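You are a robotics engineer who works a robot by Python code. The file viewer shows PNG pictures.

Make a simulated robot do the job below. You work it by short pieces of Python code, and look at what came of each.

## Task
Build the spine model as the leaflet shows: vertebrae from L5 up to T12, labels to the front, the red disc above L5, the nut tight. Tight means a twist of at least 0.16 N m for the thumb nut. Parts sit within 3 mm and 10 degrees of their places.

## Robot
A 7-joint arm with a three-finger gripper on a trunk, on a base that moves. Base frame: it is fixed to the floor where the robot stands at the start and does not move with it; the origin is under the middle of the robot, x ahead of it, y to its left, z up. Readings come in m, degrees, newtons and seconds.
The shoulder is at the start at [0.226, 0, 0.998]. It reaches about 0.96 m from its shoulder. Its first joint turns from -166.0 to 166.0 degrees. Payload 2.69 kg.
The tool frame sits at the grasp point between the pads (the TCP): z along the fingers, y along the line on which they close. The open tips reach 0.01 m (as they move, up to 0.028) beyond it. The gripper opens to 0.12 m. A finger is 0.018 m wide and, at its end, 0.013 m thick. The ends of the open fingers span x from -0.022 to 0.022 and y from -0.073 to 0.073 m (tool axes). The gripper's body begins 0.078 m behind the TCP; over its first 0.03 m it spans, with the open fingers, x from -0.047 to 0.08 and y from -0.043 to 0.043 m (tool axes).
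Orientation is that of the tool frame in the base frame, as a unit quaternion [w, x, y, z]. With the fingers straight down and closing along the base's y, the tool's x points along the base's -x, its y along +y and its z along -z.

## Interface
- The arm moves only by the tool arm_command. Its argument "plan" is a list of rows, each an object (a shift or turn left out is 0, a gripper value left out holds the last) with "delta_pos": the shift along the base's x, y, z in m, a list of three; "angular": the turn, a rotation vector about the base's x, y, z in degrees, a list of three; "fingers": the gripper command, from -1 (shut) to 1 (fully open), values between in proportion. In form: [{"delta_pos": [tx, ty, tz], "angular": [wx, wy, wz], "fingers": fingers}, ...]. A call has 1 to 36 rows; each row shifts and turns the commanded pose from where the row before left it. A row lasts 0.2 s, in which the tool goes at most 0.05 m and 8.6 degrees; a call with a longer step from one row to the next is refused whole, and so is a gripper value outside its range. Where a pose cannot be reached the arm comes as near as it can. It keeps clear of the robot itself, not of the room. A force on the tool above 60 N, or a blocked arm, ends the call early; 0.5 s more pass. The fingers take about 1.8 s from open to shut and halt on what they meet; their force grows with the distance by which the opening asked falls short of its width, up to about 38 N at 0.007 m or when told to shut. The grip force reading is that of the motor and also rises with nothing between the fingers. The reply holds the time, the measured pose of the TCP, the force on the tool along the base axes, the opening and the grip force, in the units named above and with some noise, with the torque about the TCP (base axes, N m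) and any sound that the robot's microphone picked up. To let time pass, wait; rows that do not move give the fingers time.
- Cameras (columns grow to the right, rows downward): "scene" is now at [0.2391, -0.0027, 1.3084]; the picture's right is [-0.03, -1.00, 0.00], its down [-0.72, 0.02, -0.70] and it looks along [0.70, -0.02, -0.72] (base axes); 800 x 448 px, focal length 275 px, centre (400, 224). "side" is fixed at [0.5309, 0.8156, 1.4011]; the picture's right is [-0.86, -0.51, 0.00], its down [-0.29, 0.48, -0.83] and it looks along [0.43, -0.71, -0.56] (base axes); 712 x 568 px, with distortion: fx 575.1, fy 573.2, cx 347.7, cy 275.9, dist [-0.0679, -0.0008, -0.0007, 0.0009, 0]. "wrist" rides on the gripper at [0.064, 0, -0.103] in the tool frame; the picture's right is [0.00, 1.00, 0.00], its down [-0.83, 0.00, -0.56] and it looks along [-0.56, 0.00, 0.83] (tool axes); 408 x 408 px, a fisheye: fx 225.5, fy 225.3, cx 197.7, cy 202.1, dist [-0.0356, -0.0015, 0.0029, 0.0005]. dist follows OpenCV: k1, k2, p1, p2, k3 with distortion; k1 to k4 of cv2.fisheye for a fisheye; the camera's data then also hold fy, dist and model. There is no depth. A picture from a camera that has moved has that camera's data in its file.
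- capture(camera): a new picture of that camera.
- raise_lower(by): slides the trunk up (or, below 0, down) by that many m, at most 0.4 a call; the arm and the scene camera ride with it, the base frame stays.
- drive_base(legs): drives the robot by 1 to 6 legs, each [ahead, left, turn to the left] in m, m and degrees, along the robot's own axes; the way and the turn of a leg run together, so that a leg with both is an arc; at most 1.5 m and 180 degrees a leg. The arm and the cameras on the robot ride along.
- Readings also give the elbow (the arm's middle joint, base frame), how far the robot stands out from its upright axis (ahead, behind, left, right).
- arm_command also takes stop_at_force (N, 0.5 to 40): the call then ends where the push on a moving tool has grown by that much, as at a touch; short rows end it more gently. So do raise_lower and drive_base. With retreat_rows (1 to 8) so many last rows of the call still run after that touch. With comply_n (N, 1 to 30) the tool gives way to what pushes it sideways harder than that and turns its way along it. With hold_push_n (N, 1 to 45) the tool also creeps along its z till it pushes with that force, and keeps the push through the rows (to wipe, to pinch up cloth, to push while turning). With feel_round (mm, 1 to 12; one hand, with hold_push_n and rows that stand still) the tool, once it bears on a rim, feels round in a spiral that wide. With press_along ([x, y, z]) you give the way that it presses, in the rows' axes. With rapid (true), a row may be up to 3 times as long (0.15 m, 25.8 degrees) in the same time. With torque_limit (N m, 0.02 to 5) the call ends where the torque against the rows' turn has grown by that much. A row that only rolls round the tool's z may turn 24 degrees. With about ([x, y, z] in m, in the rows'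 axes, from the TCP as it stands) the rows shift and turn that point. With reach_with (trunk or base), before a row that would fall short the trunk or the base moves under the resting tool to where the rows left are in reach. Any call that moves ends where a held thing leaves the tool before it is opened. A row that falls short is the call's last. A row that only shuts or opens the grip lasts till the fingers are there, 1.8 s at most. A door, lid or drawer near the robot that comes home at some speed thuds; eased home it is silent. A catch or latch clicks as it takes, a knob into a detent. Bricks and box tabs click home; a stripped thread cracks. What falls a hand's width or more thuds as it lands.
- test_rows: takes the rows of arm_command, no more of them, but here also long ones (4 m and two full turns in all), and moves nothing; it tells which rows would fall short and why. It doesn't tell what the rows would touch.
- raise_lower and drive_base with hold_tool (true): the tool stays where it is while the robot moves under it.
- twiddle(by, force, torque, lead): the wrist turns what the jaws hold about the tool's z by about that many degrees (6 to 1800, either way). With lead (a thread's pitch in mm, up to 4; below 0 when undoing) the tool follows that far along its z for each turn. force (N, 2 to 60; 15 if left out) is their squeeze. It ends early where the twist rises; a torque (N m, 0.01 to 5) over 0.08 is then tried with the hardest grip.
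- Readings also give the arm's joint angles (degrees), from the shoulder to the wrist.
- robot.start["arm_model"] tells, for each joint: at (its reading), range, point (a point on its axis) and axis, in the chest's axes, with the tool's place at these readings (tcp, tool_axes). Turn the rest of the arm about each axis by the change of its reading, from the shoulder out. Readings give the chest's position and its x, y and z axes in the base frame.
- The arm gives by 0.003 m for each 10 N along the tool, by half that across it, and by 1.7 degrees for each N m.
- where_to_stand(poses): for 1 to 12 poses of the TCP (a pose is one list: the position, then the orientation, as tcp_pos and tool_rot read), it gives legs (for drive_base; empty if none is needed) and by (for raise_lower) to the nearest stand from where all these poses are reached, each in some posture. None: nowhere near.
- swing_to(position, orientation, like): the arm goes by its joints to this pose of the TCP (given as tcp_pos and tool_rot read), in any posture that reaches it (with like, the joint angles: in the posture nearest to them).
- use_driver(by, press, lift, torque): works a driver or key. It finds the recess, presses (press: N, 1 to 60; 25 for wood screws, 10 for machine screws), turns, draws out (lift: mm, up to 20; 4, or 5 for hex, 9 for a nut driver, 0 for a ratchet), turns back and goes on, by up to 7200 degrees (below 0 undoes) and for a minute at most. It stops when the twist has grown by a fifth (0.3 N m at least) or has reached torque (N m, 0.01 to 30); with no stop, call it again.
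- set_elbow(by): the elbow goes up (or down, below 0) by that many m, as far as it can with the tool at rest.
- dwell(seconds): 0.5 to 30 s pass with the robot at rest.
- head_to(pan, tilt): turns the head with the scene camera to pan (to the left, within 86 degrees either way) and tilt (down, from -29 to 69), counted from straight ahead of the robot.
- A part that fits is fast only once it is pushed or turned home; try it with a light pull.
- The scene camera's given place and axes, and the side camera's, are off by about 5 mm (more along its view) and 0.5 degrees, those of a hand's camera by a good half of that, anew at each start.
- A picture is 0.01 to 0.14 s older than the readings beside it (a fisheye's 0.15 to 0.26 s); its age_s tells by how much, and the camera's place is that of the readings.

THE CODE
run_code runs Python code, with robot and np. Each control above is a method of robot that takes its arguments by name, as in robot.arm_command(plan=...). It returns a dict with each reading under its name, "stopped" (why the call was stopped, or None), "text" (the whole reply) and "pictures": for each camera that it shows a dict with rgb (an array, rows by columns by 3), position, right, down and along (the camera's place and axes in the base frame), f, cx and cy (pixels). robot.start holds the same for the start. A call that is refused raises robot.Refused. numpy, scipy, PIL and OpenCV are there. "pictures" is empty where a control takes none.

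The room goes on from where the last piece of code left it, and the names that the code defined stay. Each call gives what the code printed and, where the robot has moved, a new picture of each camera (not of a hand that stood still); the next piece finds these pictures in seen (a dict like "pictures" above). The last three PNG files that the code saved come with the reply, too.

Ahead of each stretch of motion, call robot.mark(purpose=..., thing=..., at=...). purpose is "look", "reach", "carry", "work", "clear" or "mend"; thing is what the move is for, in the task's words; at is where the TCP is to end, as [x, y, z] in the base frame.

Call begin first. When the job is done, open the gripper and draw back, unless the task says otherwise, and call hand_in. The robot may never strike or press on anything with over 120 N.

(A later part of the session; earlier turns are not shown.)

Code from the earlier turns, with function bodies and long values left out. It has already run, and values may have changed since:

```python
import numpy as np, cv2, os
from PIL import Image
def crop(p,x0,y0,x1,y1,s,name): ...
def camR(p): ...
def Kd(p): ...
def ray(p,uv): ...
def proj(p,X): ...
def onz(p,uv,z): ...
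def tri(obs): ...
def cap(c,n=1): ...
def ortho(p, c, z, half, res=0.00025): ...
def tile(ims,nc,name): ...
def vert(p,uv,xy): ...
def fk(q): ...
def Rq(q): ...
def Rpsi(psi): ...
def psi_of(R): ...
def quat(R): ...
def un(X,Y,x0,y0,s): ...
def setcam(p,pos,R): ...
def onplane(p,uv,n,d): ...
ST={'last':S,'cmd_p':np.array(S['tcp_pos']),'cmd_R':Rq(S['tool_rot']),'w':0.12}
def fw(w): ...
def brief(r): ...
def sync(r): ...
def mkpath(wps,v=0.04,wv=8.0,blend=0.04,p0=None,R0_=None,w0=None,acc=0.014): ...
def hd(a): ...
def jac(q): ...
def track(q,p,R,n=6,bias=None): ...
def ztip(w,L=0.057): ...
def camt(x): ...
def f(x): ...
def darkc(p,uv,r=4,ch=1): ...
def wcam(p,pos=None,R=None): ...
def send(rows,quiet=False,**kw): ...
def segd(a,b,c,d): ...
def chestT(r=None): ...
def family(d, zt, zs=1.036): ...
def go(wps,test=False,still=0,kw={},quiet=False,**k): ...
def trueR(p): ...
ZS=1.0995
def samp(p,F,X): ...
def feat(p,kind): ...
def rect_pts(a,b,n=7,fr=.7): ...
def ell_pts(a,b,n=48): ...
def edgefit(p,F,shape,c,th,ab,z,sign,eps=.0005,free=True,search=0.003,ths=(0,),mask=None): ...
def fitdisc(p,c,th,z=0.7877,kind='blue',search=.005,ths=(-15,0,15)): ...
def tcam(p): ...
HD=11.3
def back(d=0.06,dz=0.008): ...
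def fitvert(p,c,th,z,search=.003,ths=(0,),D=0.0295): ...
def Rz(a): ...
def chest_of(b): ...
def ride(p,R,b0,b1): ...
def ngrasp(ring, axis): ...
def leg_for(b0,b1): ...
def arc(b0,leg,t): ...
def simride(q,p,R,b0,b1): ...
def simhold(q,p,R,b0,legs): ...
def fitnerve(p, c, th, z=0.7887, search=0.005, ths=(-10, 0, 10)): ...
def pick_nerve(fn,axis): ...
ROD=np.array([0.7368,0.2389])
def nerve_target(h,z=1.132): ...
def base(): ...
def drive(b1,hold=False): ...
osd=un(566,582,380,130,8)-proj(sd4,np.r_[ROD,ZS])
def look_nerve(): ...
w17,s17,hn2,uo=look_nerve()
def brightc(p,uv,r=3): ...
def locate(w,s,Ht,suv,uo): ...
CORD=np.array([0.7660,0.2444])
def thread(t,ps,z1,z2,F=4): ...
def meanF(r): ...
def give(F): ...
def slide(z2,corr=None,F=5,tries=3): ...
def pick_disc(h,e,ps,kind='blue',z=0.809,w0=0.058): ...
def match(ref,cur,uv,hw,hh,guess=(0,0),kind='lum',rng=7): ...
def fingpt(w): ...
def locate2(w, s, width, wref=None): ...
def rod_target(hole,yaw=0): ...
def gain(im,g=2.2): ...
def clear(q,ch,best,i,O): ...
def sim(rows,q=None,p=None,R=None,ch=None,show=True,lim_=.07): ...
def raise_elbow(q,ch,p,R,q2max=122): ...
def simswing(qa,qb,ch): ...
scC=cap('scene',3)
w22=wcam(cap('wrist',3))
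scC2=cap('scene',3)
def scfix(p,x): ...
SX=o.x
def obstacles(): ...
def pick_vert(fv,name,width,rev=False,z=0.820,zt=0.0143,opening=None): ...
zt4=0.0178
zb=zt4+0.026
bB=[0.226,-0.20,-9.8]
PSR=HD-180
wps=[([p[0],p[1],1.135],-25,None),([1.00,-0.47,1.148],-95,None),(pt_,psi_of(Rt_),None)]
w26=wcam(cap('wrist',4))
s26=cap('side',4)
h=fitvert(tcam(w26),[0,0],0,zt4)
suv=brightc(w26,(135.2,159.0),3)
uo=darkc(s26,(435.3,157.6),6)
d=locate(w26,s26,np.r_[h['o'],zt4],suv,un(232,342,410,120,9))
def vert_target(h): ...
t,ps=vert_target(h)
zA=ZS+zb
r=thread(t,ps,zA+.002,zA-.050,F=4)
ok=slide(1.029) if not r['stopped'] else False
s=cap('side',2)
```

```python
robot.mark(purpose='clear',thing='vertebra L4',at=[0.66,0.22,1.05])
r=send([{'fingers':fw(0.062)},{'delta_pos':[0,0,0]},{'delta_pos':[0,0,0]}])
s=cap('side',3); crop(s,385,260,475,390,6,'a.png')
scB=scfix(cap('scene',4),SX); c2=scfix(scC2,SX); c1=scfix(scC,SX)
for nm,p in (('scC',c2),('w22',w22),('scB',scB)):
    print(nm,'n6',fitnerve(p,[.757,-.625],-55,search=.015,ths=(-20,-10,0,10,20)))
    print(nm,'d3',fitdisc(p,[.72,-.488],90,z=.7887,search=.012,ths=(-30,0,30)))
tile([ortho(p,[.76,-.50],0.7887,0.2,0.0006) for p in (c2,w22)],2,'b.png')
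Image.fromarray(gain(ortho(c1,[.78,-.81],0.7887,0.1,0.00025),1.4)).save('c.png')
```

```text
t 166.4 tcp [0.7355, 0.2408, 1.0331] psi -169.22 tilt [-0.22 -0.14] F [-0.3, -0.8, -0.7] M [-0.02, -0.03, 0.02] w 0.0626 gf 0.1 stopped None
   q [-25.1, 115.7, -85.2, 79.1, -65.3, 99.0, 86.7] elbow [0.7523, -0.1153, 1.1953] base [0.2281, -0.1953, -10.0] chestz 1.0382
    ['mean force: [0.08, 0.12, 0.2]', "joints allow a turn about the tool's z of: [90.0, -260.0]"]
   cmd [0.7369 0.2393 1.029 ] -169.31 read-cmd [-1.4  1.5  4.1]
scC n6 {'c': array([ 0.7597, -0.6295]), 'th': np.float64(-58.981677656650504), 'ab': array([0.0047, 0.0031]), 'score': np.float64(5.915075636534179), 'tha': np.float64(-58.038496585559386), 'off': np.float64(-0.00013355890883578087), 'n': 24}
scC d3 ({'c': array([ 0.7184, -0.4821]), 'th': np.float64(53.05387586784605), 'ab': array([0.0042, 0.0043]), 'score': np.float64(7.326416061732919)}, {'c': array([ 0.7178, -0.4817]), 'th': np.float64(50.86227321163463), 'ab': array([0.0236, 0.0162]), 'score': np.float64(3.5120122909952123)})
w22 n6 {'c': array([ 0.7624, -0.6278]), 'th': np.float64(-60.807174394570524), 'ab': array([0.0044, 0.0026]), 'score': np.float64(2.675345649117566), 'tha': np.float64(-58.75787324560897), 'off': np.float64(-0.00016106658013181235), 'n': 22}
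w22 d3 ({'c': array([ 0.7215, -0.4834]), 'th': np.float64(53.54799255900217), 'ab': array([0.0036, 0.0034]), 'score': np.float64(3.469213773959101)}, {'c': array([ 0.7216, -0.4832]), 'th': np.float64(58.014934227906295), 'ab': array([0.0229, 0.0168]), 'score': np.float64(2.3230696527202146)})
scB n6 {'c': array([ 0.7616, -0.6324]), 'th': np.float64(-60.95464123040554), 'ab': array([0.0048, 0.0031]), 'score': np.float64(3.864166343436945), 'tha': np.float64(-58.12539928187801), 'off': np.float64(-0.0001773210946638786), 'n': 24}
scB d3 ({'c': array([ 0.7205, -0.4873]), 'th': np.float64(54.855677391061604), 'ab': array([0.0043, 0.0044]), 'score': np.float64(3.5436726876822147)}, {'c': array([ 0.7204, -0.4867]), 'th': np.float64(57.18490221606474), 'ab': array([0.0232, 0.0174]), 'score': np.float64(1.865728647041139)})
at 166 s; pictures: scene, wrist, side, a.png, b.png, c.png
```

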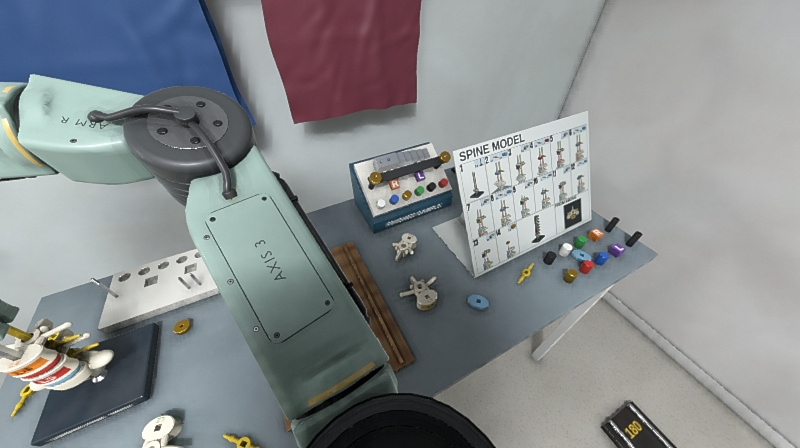

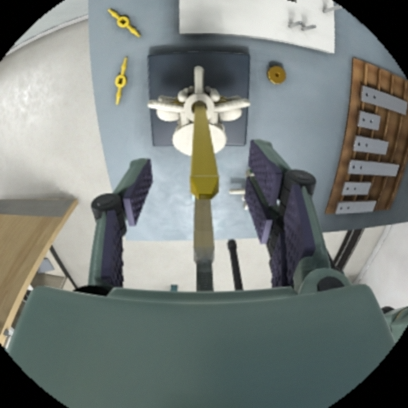

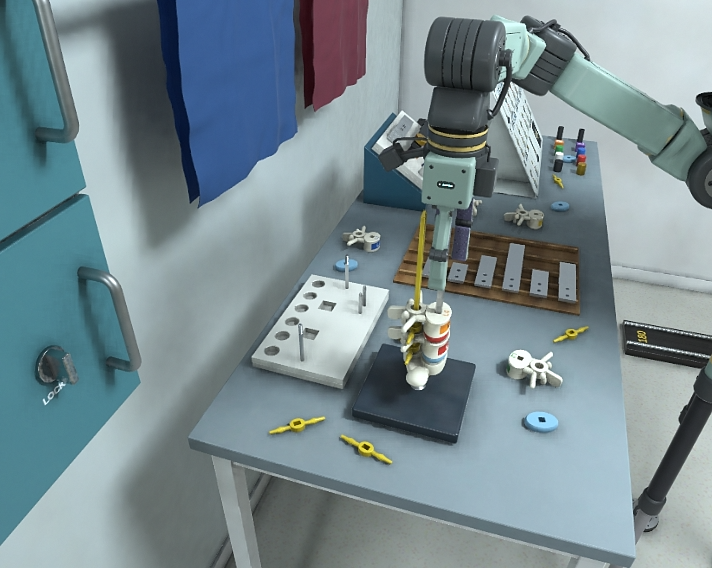

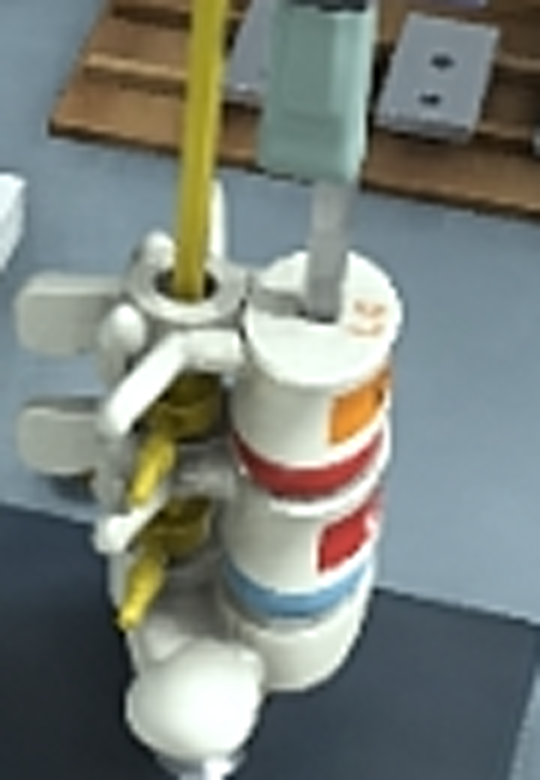

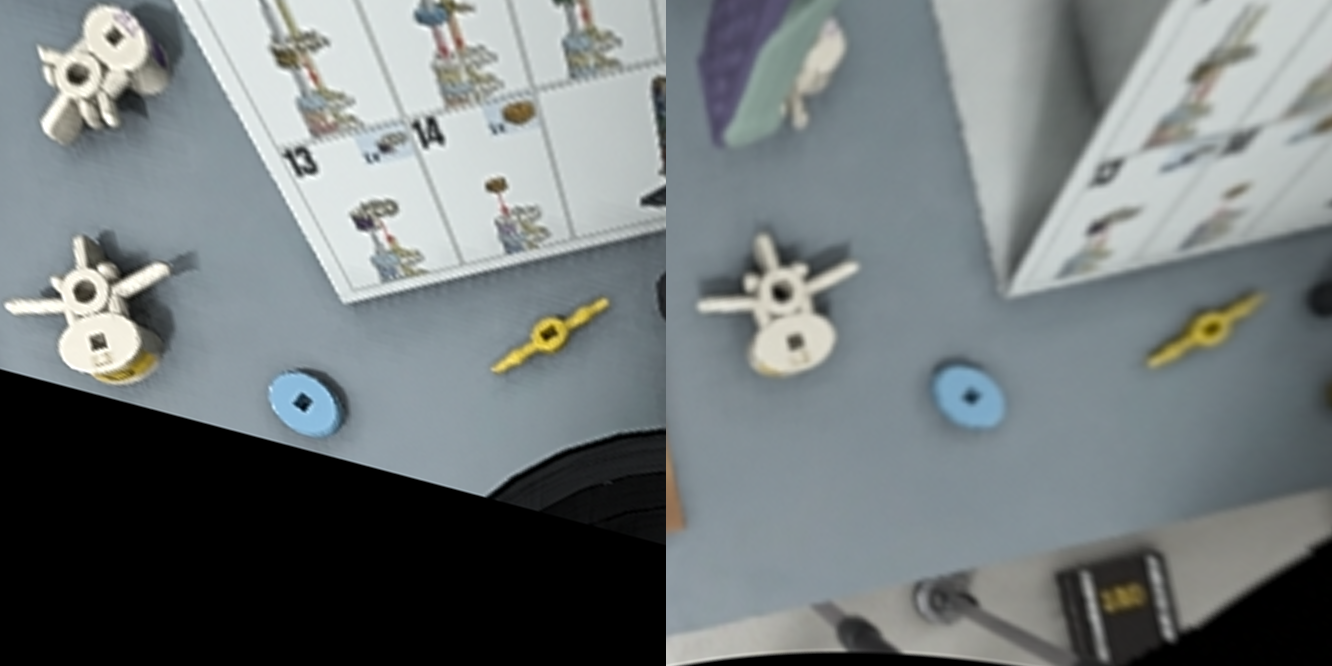

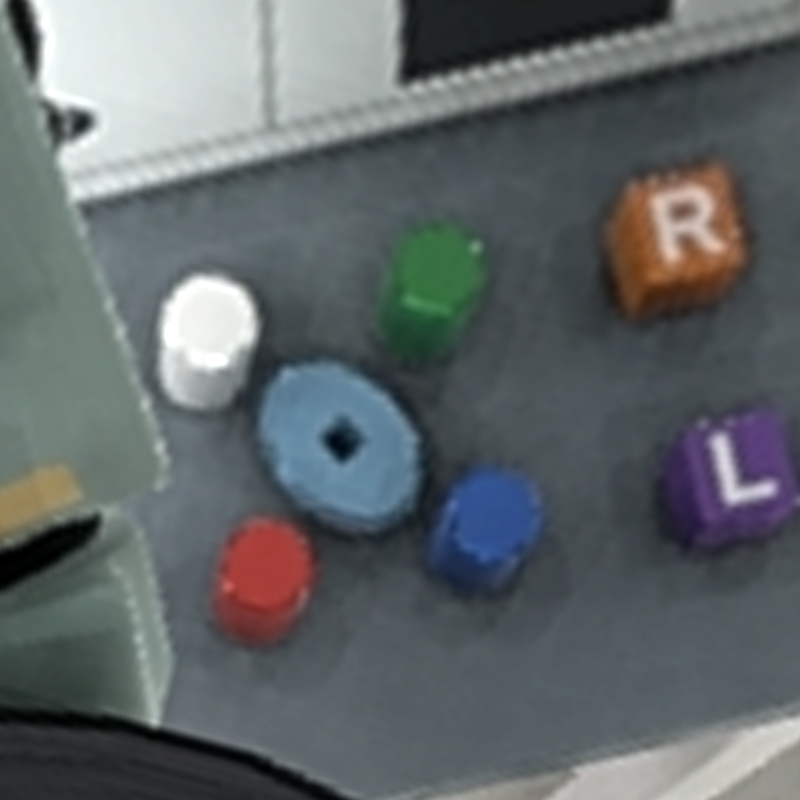

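```python
g,ps=ngrasp([.761,-.629],-58.2)
wps=[(back(.075,.02),PSR,0.06),([0.68,0.05,1.06],-150,0.04),(g+[-.04,.08,.17],ps-10,0.022),(g+[0,0,.055],ps,0.018)]
sim(mkpath(wps+[(g,ps,None)],blend=.06,v=.045)); go(wps,test=True,blend=.06,v=.045)
```

```text
sim: q [  89.   78.  -79.   97. -101.  102. -117.] elbow [ 0.4253 -0.5878  0.9721] lim 0 {'wrist-rod': (0.011, 0), 'wrist-leaf': (0.062, 25), 'palm-rod': (-0.022, 0), 'palm-leaf': (0.044, 25), 'fing-rod': (-0.04, 0), 'fing-leaf': (-0.001, 25), 'cam-rod': (0.032, 1)}
25 every row is in reach
sim: q [  88.   82.  -74.   96.  -96.  106. -116.] elbow [ 0.4309 -0.5922  1.0006] lim 0 {'wrist-rod': (0.011, 0), 'palm-rod': (-0.022, 0), 'fing-rod': (-0.04, 0), 'fing-leaf': (0.027, 24), 'cam-rod': (0.032, 1)}
at 166 s; pictures: scene, wrist, side
```

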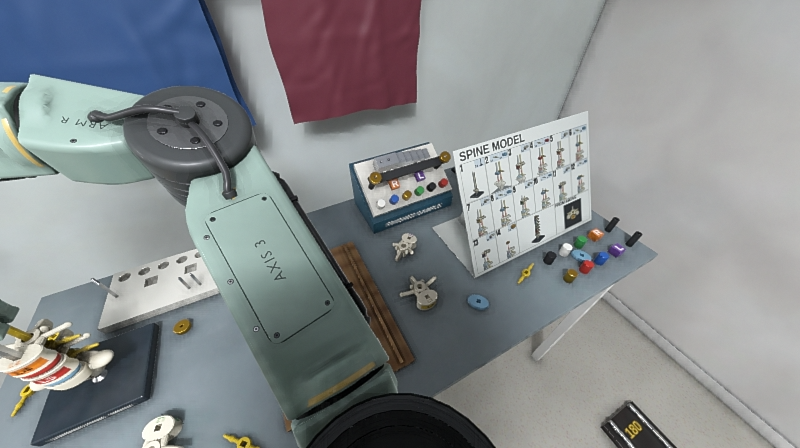

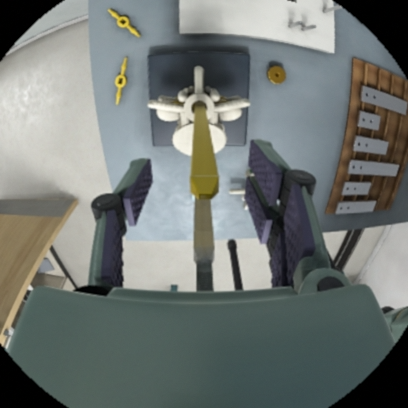

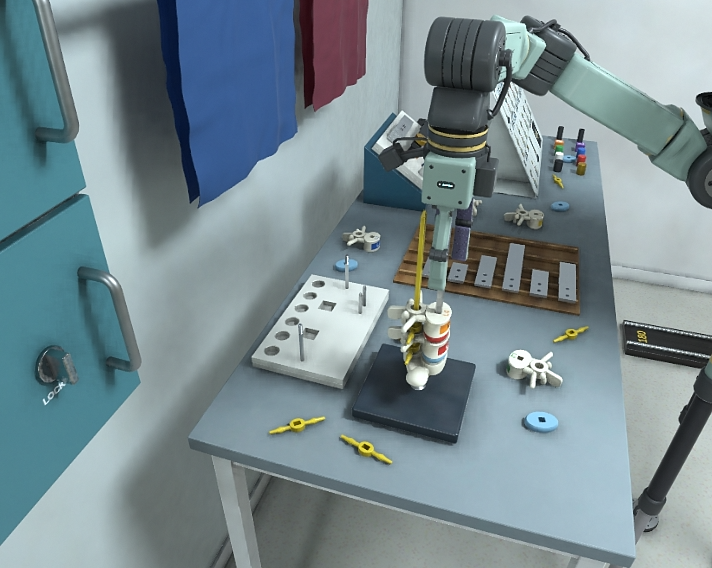

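```python
wps=[(back(.075,.02),PSR,0.06),([0.70,0.08,1.05],-155,0.045),([0.81,-0.20,1.02],-120,0.03),(g+[-.02,.07,.16],ps-10,0.022),(g+[0,0,.055],ps,0.018)]
sim(mkpath(wps+[(g,ps,None)],blend=.08,v=.045))
robot.mark(purpose='reach',thing='nerve',at=[float(x) for x in g])
r=go(wps,blend=.08,v=.045,still=1)
w27=wcam(cap('wrist',3))
fn=fitnerve(w27,[.761,-.629],-58.2); print(fn)
Image.fromarray(ortho(w27,fn['c'],0.7887,0.09,0.0002)).save('a.png')
```

```text
sim: q [  89.   78.  -78.   97. -101.  103. -117.] elbow [ 0.4264 -0.587   0.9677] lim 0 {'wrist-rod': (0.011, 0), 'wrist-leaf': (0.062, 25), 'palm-rod': (-0.022, 0), 'palm-leaf': (0.044, 25), 'fing-rod': (-0.04, 0), 'fing-leaf': (-0.001, 25), 'cam-rod': (0.032, 1)}
t 172.0 tcp [0.7731, -0.6509, 0.865] psi -67.98 tilt [-0.16 -0.03] F [-1.0, -0.2, 0.2] M [-0.02, 0.01, 0.0] w 0.0192 gf 0.1 stopped None
   q [90.7, 95.3, -85.9, 96.1, -84.3, 93.7, -116.0] elbow [0.419, -0.5907, 1.0746] base [0.2281, -0.1953, -10.0] chestz 1.039
    ["joints allow a turn about the tool's z of: [290.0, -50.0]"]
   cmd [ 0.7744 -0.6517  0.862 ] -68.20 read-cmd [-1.3  0.8  3. ]
{'c': array([ 0.763 , -0.6277]), 'th': np.float64(-58.96475363118148), 'ab': array([0.0047, 0.0031]), 'score': np.float64(6.205153916333884), 'tha': np.float64(-58.65756396407028), 'off': np.float64(-0.0003353522154224045), 'n': 24}
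at 172 s; pictures: scene, wrist, side, a.png
```

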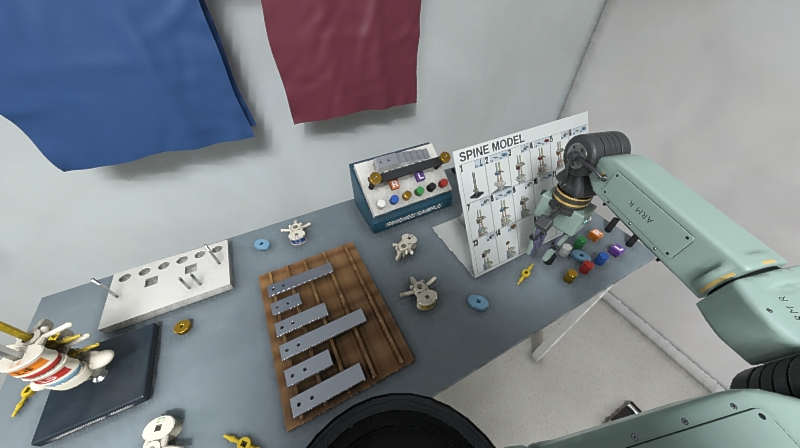

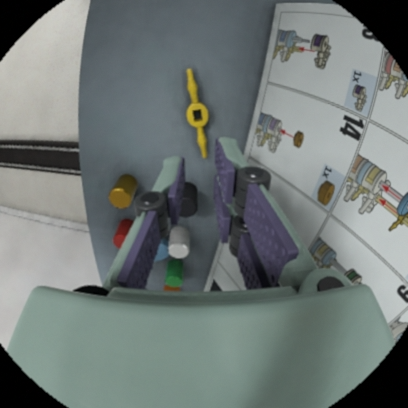

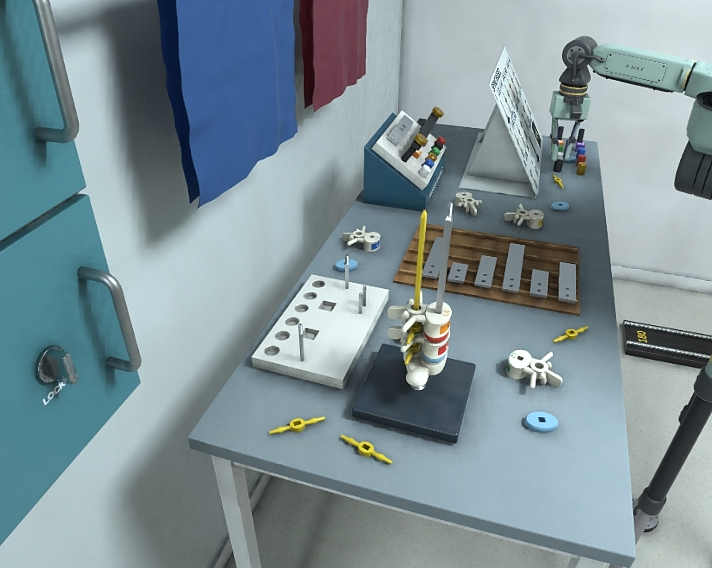

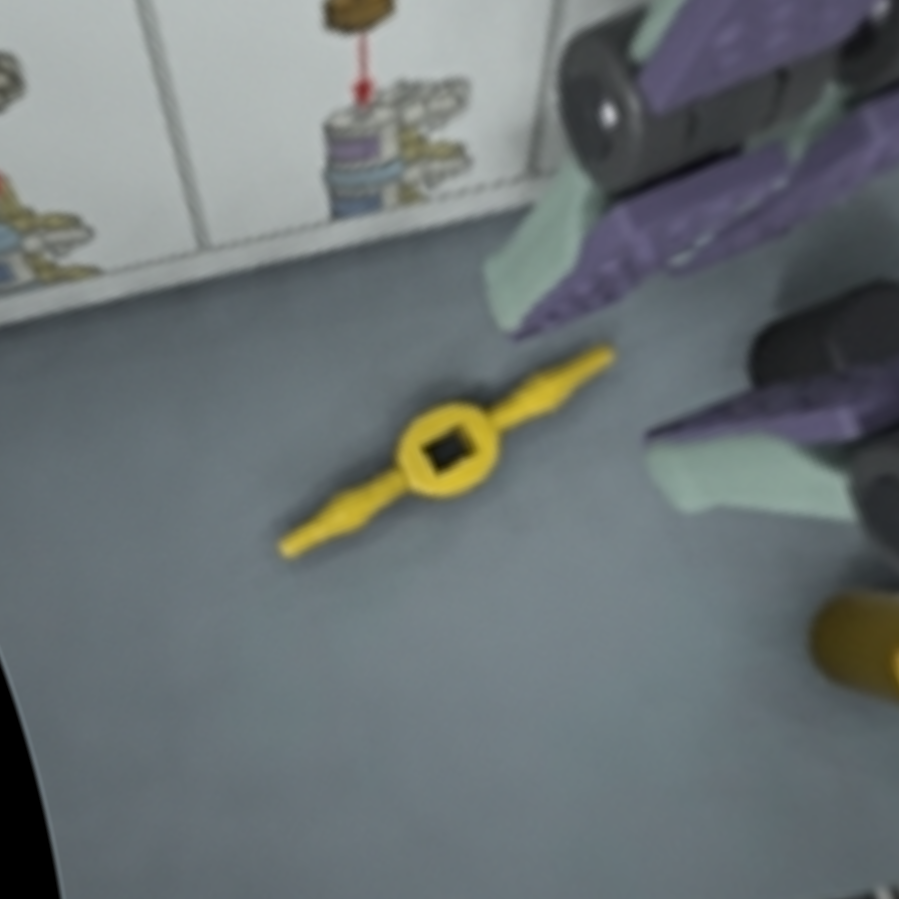

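```python
hn=pick_nerve(fn,fn['tha'])
assert 0.007<ST['last']['width']<0.011
t,ps=nerve_target(hn); p=ST['cmd_p']
wps=[([p[0]-.012,p[1]+.003,0.93],None,None),([0.82,-0.25,1.08],-78,None),(t+[0,-.06,.008],ps,None),(t,ps,None)]
go(wps,test=True,blend=.08,v=.045)
```

```text
t 175.5 tcp [0.7733, -0.6484, 0.8085] psi -68.49 tilt [-0.09  0.06] F [-0.6, -0.3, -0.3] M [-0.03, -0.01, 0.0] w 0.0192 gf 0.0 stopped stopped in row 8: the force on the tool changed by as much as was asked; the commanded pose now lies on the row's line, as far along as the tool got
   q [90.6, 91.5, -90.5, 97.1, -88.6, 89.5, -114.9] elbow [0.4202, -0.59, 1.0457] base [0.2281, -0.1953, -10.0] chestz 1.0389
    ["joints allow a turn about the tool's z of: [290.0, -50.0]", "stopped in row 8: the force on the tool changed by as much as was asked; the commanded pose now lies on the row's line, as far along as the tool got"]
   cmd [ 0.7762 -0.6505  0.8067] -68.66 read-cmd [-2.9  2.1  1.8]
touch z 0.8051999999999999 row 8
t 177.3 tcp [0.775, -0.65, 0.8112] psi -68.49 tilt [0. 0.] F [1.1, 0.3, 4.3] M [0.1, 0.02, -0.01] w 0.0086 gf 11.2 stopped None
   q [90.6, 91.6, -90.3, 97.0, -88.5, 89.5, -114.9] elbow [0.4177, -0.5909, 1.0473] base [0.2281, -0.1953, -10.0] chestz 1.0391
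    ['mean force: [0.15, -0.03, 0.36]', "joints allow a turn about the tool's z of: [290.0, -50.0]"]
   cmd [ 0.7762 -0.6505  0.8055] -68.66 read-cmd [-1.2  0.5  5.7]
{'c': array([ 0.0262, -0.0046]), 'th': np.float64(-10.22451460704838), 'ab': array([0.0047, 0.0032]), 'score': np.float64(5.928736752164594), 'tha': np.float64(-10.740183754381832), 'off': np.float64(-0.00016818371831553783), 'n': 20}
25 every row is in reach
sim: q [-25. 123. -84.  65. -61. 108.  -3.] elbow [ 0.7261 -0.1169  1.2389] lim 0 {'wrist-leaf': (0.068, 0), 'palm-leaf': (0.049, 0), 'fing-rod': (-0.003, 24), 'fing-leaf': (0.006, 0)}
at 177 s; pictures: scene, wrist, side, a.png
```

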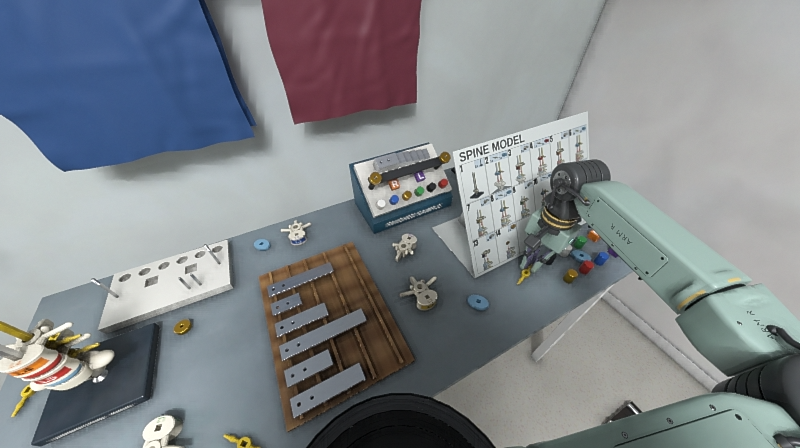

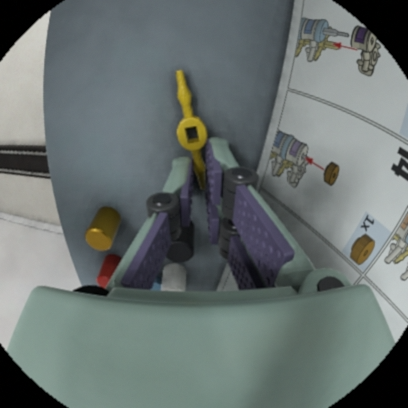

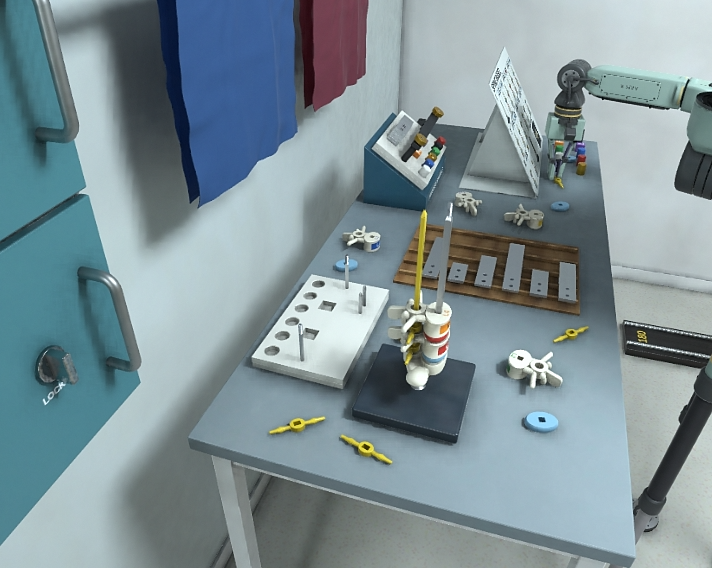

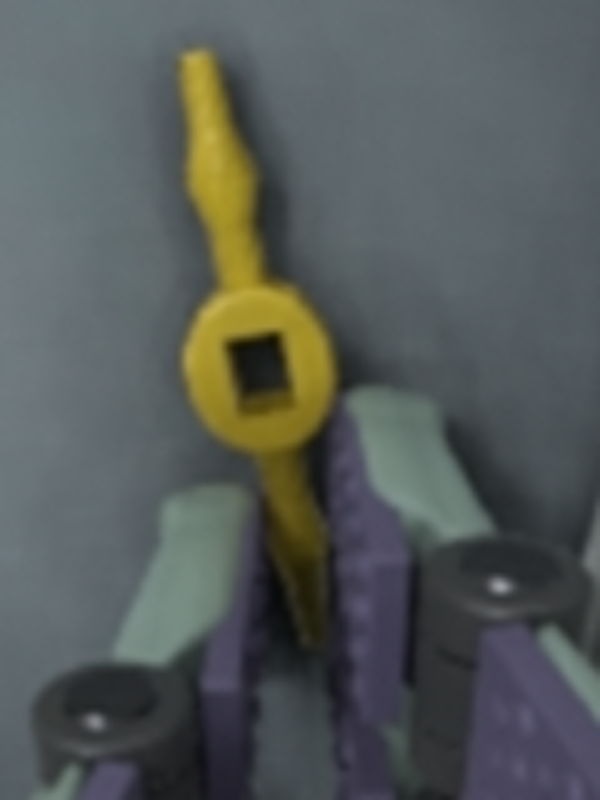

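```python
robot.mark(purpose='carry',thing='nerve',at=[float(t[0]),float(t[1]),1.029])
r=go([([p[0]-.003,p[1]+.001,0.835],None,None)],v=.015,acc=.006)
w=cap('wrist',3); h=fitnerve(tcam(w),[.026,-.004],-10,z=0.0188,search=.003,ths=(0,)); print(h); crop(w,140,60,260,220,5,'a.png')
```

```text
t 178.4 tcp [0.7718, -0.6487, 0.8399] psi -68.49 tilt [0. 0.] F [0.9, -0.9, -0.5] M [-0.01, 0.03, 0.0] w 0.0086 gf 10.9 stopped None
   q [91.2, 93.7, -88.1, 97.5, -86.1, 91.5, -114.9] elbow [0.4141, -0.5945, 1.0632] base [0.2281, -0.1953, -10.0] chestz 1.039
    ["joints allow a turn about the tool's z of: [290.0, -50.0]"]
   cmd [ 0.7732 -0.6495  0.835 ] -68.66 read-cmd [-1.4  0.8  4.9]
{'c': array([ 0.0261, -0.0047]), 'th': np.float64(-10.671387784345754), 'ab': array([0.0048, 0.0034]), 'score': np.float64(4.4024345449741), 'tha': np.float64(-10.93813967104569), 'off': np.float64(-1.1069073428438475e-05), 'n': 19}
at 178 s; pictures: scene, wrist, side, a.png
```

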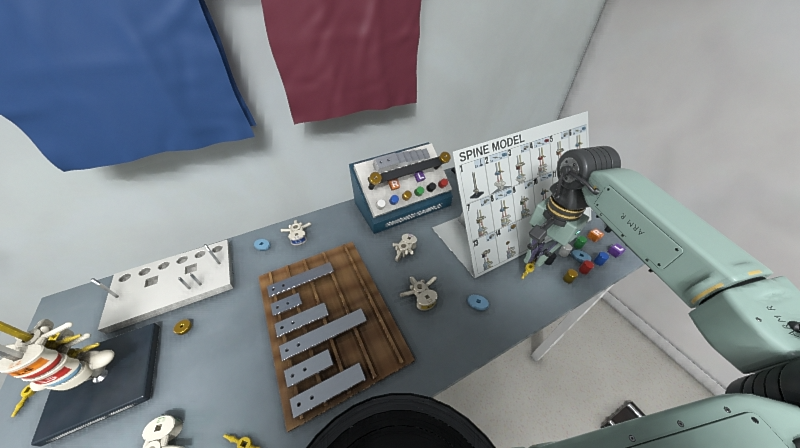

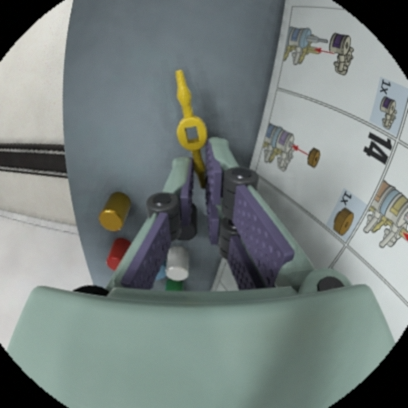

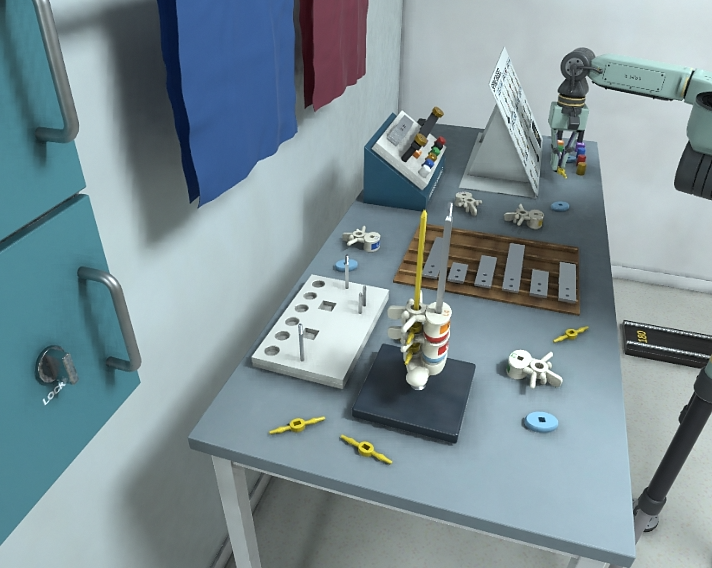

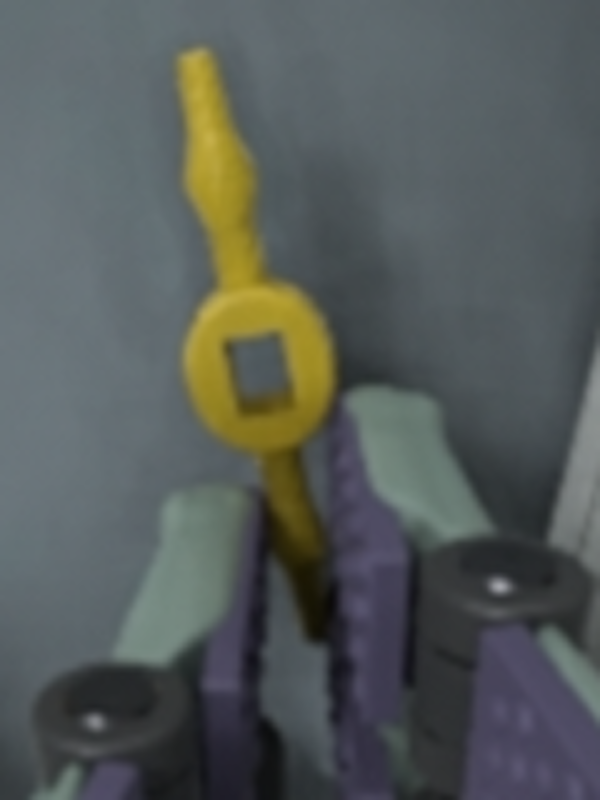

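```python
ST['cmd_p'][2]+=0.002
t,ps=nerve_target(h); p=ST['cmd_p']
wps=[([p[0]-.010,p[1]+.003,0.94],None,None),([0.82,-0.25,1.08],-78,None),(t+[0,-.06,.008],ps,None),(t,ps,None)]
r=go(wps,blend=.08,v=.045,still=1)
def look_nerve(zt=0.0188):
    w=wcam(cap('wrist',4)); s=cap('side',4); uv=proj(w,np.r_[ROD,ZS])
    h=fitnerve(tcam(w),[.026,-.004],-9,z=zt,search=.002,ths=(0,)); print(h)
    H=ST['cmd_p']+ST['cmd_R']@np.r_[h['c'],zt]; us=proj(s,H)+osd; uo=darkc(s,darkc(s,us,4,0),3,0)
    dm,cc=match(w17,w,np.array([149.5,131.4]),4,4,uv-[149.5,131.4],rng=6); suv=brightc(w,np.array([149.5,131.4])+dm,4)
    print('stud pred',uv,'obs',suv,np.array([149.5,131.4])+dm,round(cc,2),'ring side pred',us,'obs',uo)
    d=locate(w,s,np.r_[h['c'],zt],suv,uo+[.3,0])
    crop(w,135,100,215,160,12,'a.png'); crop(s,400,170,460,230,12,'b.png'); return w,s,h,d
w28,s28,hn2,d=look_nerve(0.0198)
```

```text
t 184.0 tcp [0.7696, 0.22, 1.1334] psi -89.51 tilt [-0.08  0.24] F [-0.3, -0.4, -0.4] M [0.01, 0.01, -0.05] w 0.0086 gf 10.7 stopped None
   q [-26.3, 122.0, -82.0, 64.7, -62.8, 109.3, -2.3] elbow [0.7276, -0.1157, 1.2337] base [0.2281, -0.1953, -10.0] chestz 1.039
    ["joints allow a turn about the tool's z of: [170.0, -170.0]"]
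   cmd [0.7708 0.2183 1.132 ] -89.64 read-cmd [-1.2  1.7  1.4]
{'c': array([ 0.0258, -0.0048]), 'th': np.float64(-9.983647496270592), 'ab': array([0.0048, 0.0034]), 'score': np.float64(5.266933287139608), 'tha': np.float64(-10.523380101966222), 'off': np.float64(-0.00029337967908458156), 'n': 24}
stud pred [146.9159 137.5224] obs [148.3779 139.8214] [148.3194 139.5051] 0.89 ring side pred [426.3887 188.4715] obs [427.8922 184.3142]
offset mm [-0.3508  2.8912  5.6524] res [ 1.0871 -0.8168 -2.2011  0.702 ]
at 184 s; pictures: scene, wrist, side, a.png, b.png
```

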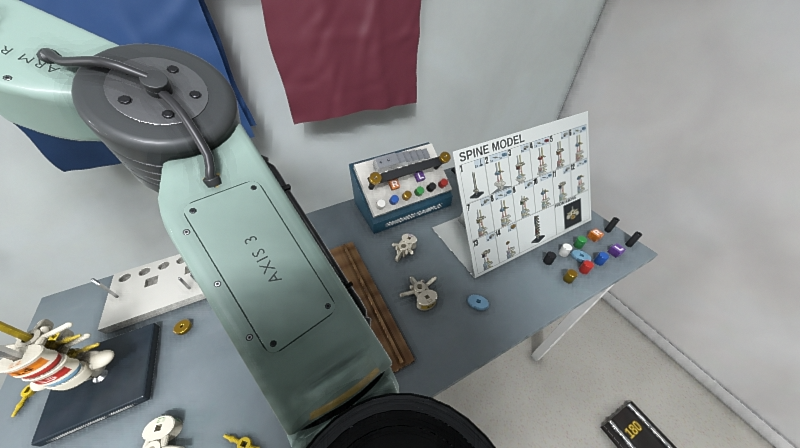

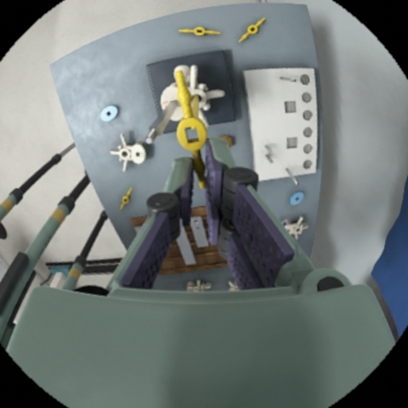

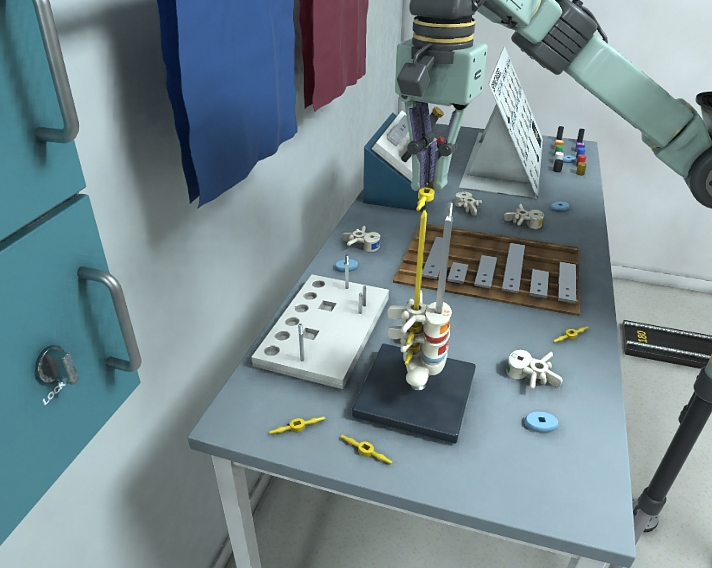

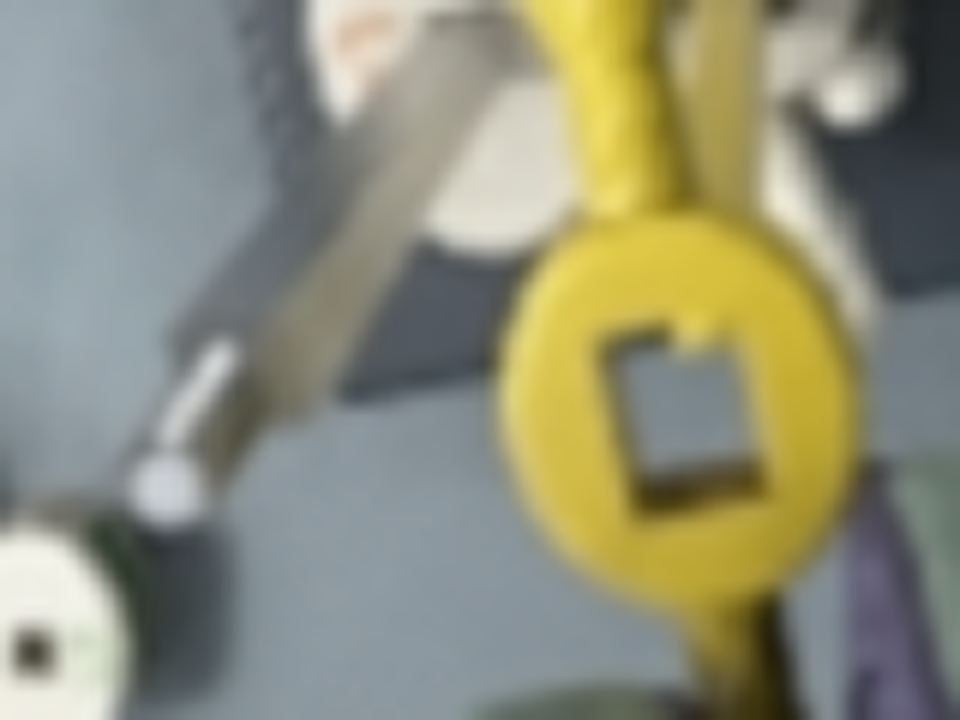

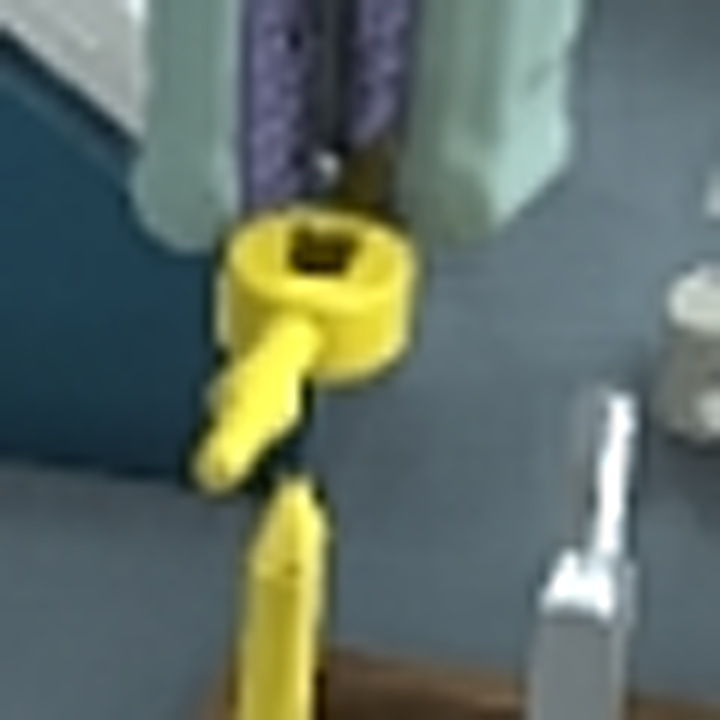

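```python
uo=darkc(s28,(426.5,190.4),3,0); print(uo)
d=locate(w28,s28,np.r_[hn2['c'],.0198],np.array([148.4,139.8]),uo+[.3,0])
print('cord pred',proj(w28,np.r_[CORD,1.084]-d))
ST['cmd_p']=ST['cmd_p']+d
CORD=np.array([0.7660,0.2449])
t,ps=nerve_target(hn2)
r=thread(t,ps,1.120,1.092,F=4)
```

```text
[426.1864 190.602 ]
offset mm [-1.1881  1.0969 -1.8545] res [-0.1543  0.1156  0.3297 -0.1103]
cord pred [194.2406 124.8352]
t 186.0 tcp [0.7723, 0.2207, 1.1042] psi -89.03 tilt [0.08 0.41] F [-0.1, -0.4, 0.7] M [0.03, -0.02, 0.01] w 0.005 gf 0.1 stopped stopped in row 8: the held thing left the tool; the commanded pose is now the measured one
   q [-24.2, 120.0, -82.3, 69.4, -63.6, 106.2, -1.2] elbow [0.7423, -0.122, 1.2241] base [0.2281, -0.1953, -10.0] chestz 1.0389
    ["joints allow a turn about the tool's z of: [170.0, -170.0]", 'heard: thud', 'stopped in row 8: the held thing left the tool; the commanded pose is now the measured one']
   cmd [0.7711 0.2192 1.1009] -89.22 read-cmd [1.2 1.5 3.3]
at 186 s; pictures: scene, wrist, side
```

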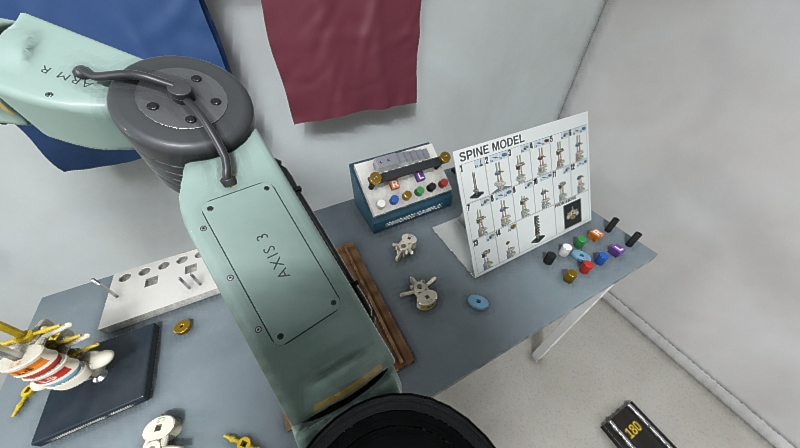

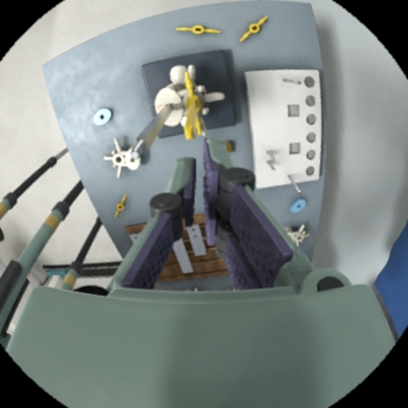

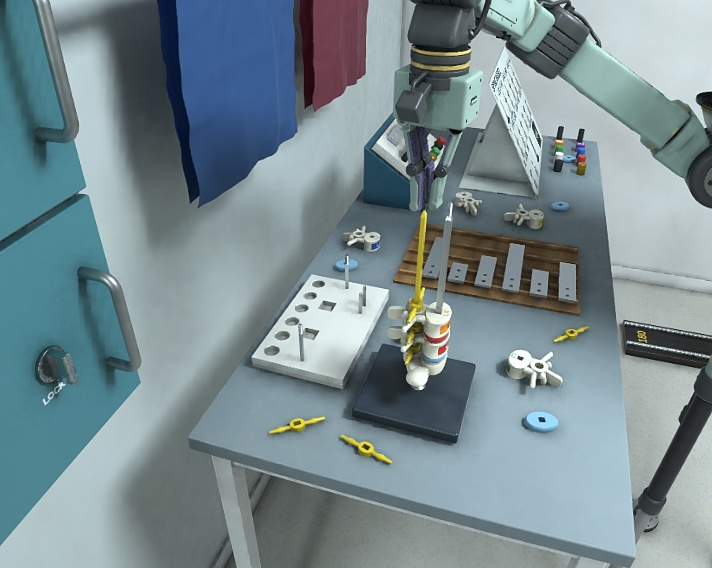

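```python
s=cap('side',4); crop(s,380,270,470,380,9,'a.png'); w=wcam(cap('wrist',4)); crop(w,140,50,240,160,9,'b.png'); sc_=cap('scene',3); crop(sc_,0,300,130,420,8,'c.png')
```

```text
at 186 s; pictures: a.png, b.png, c.png
```

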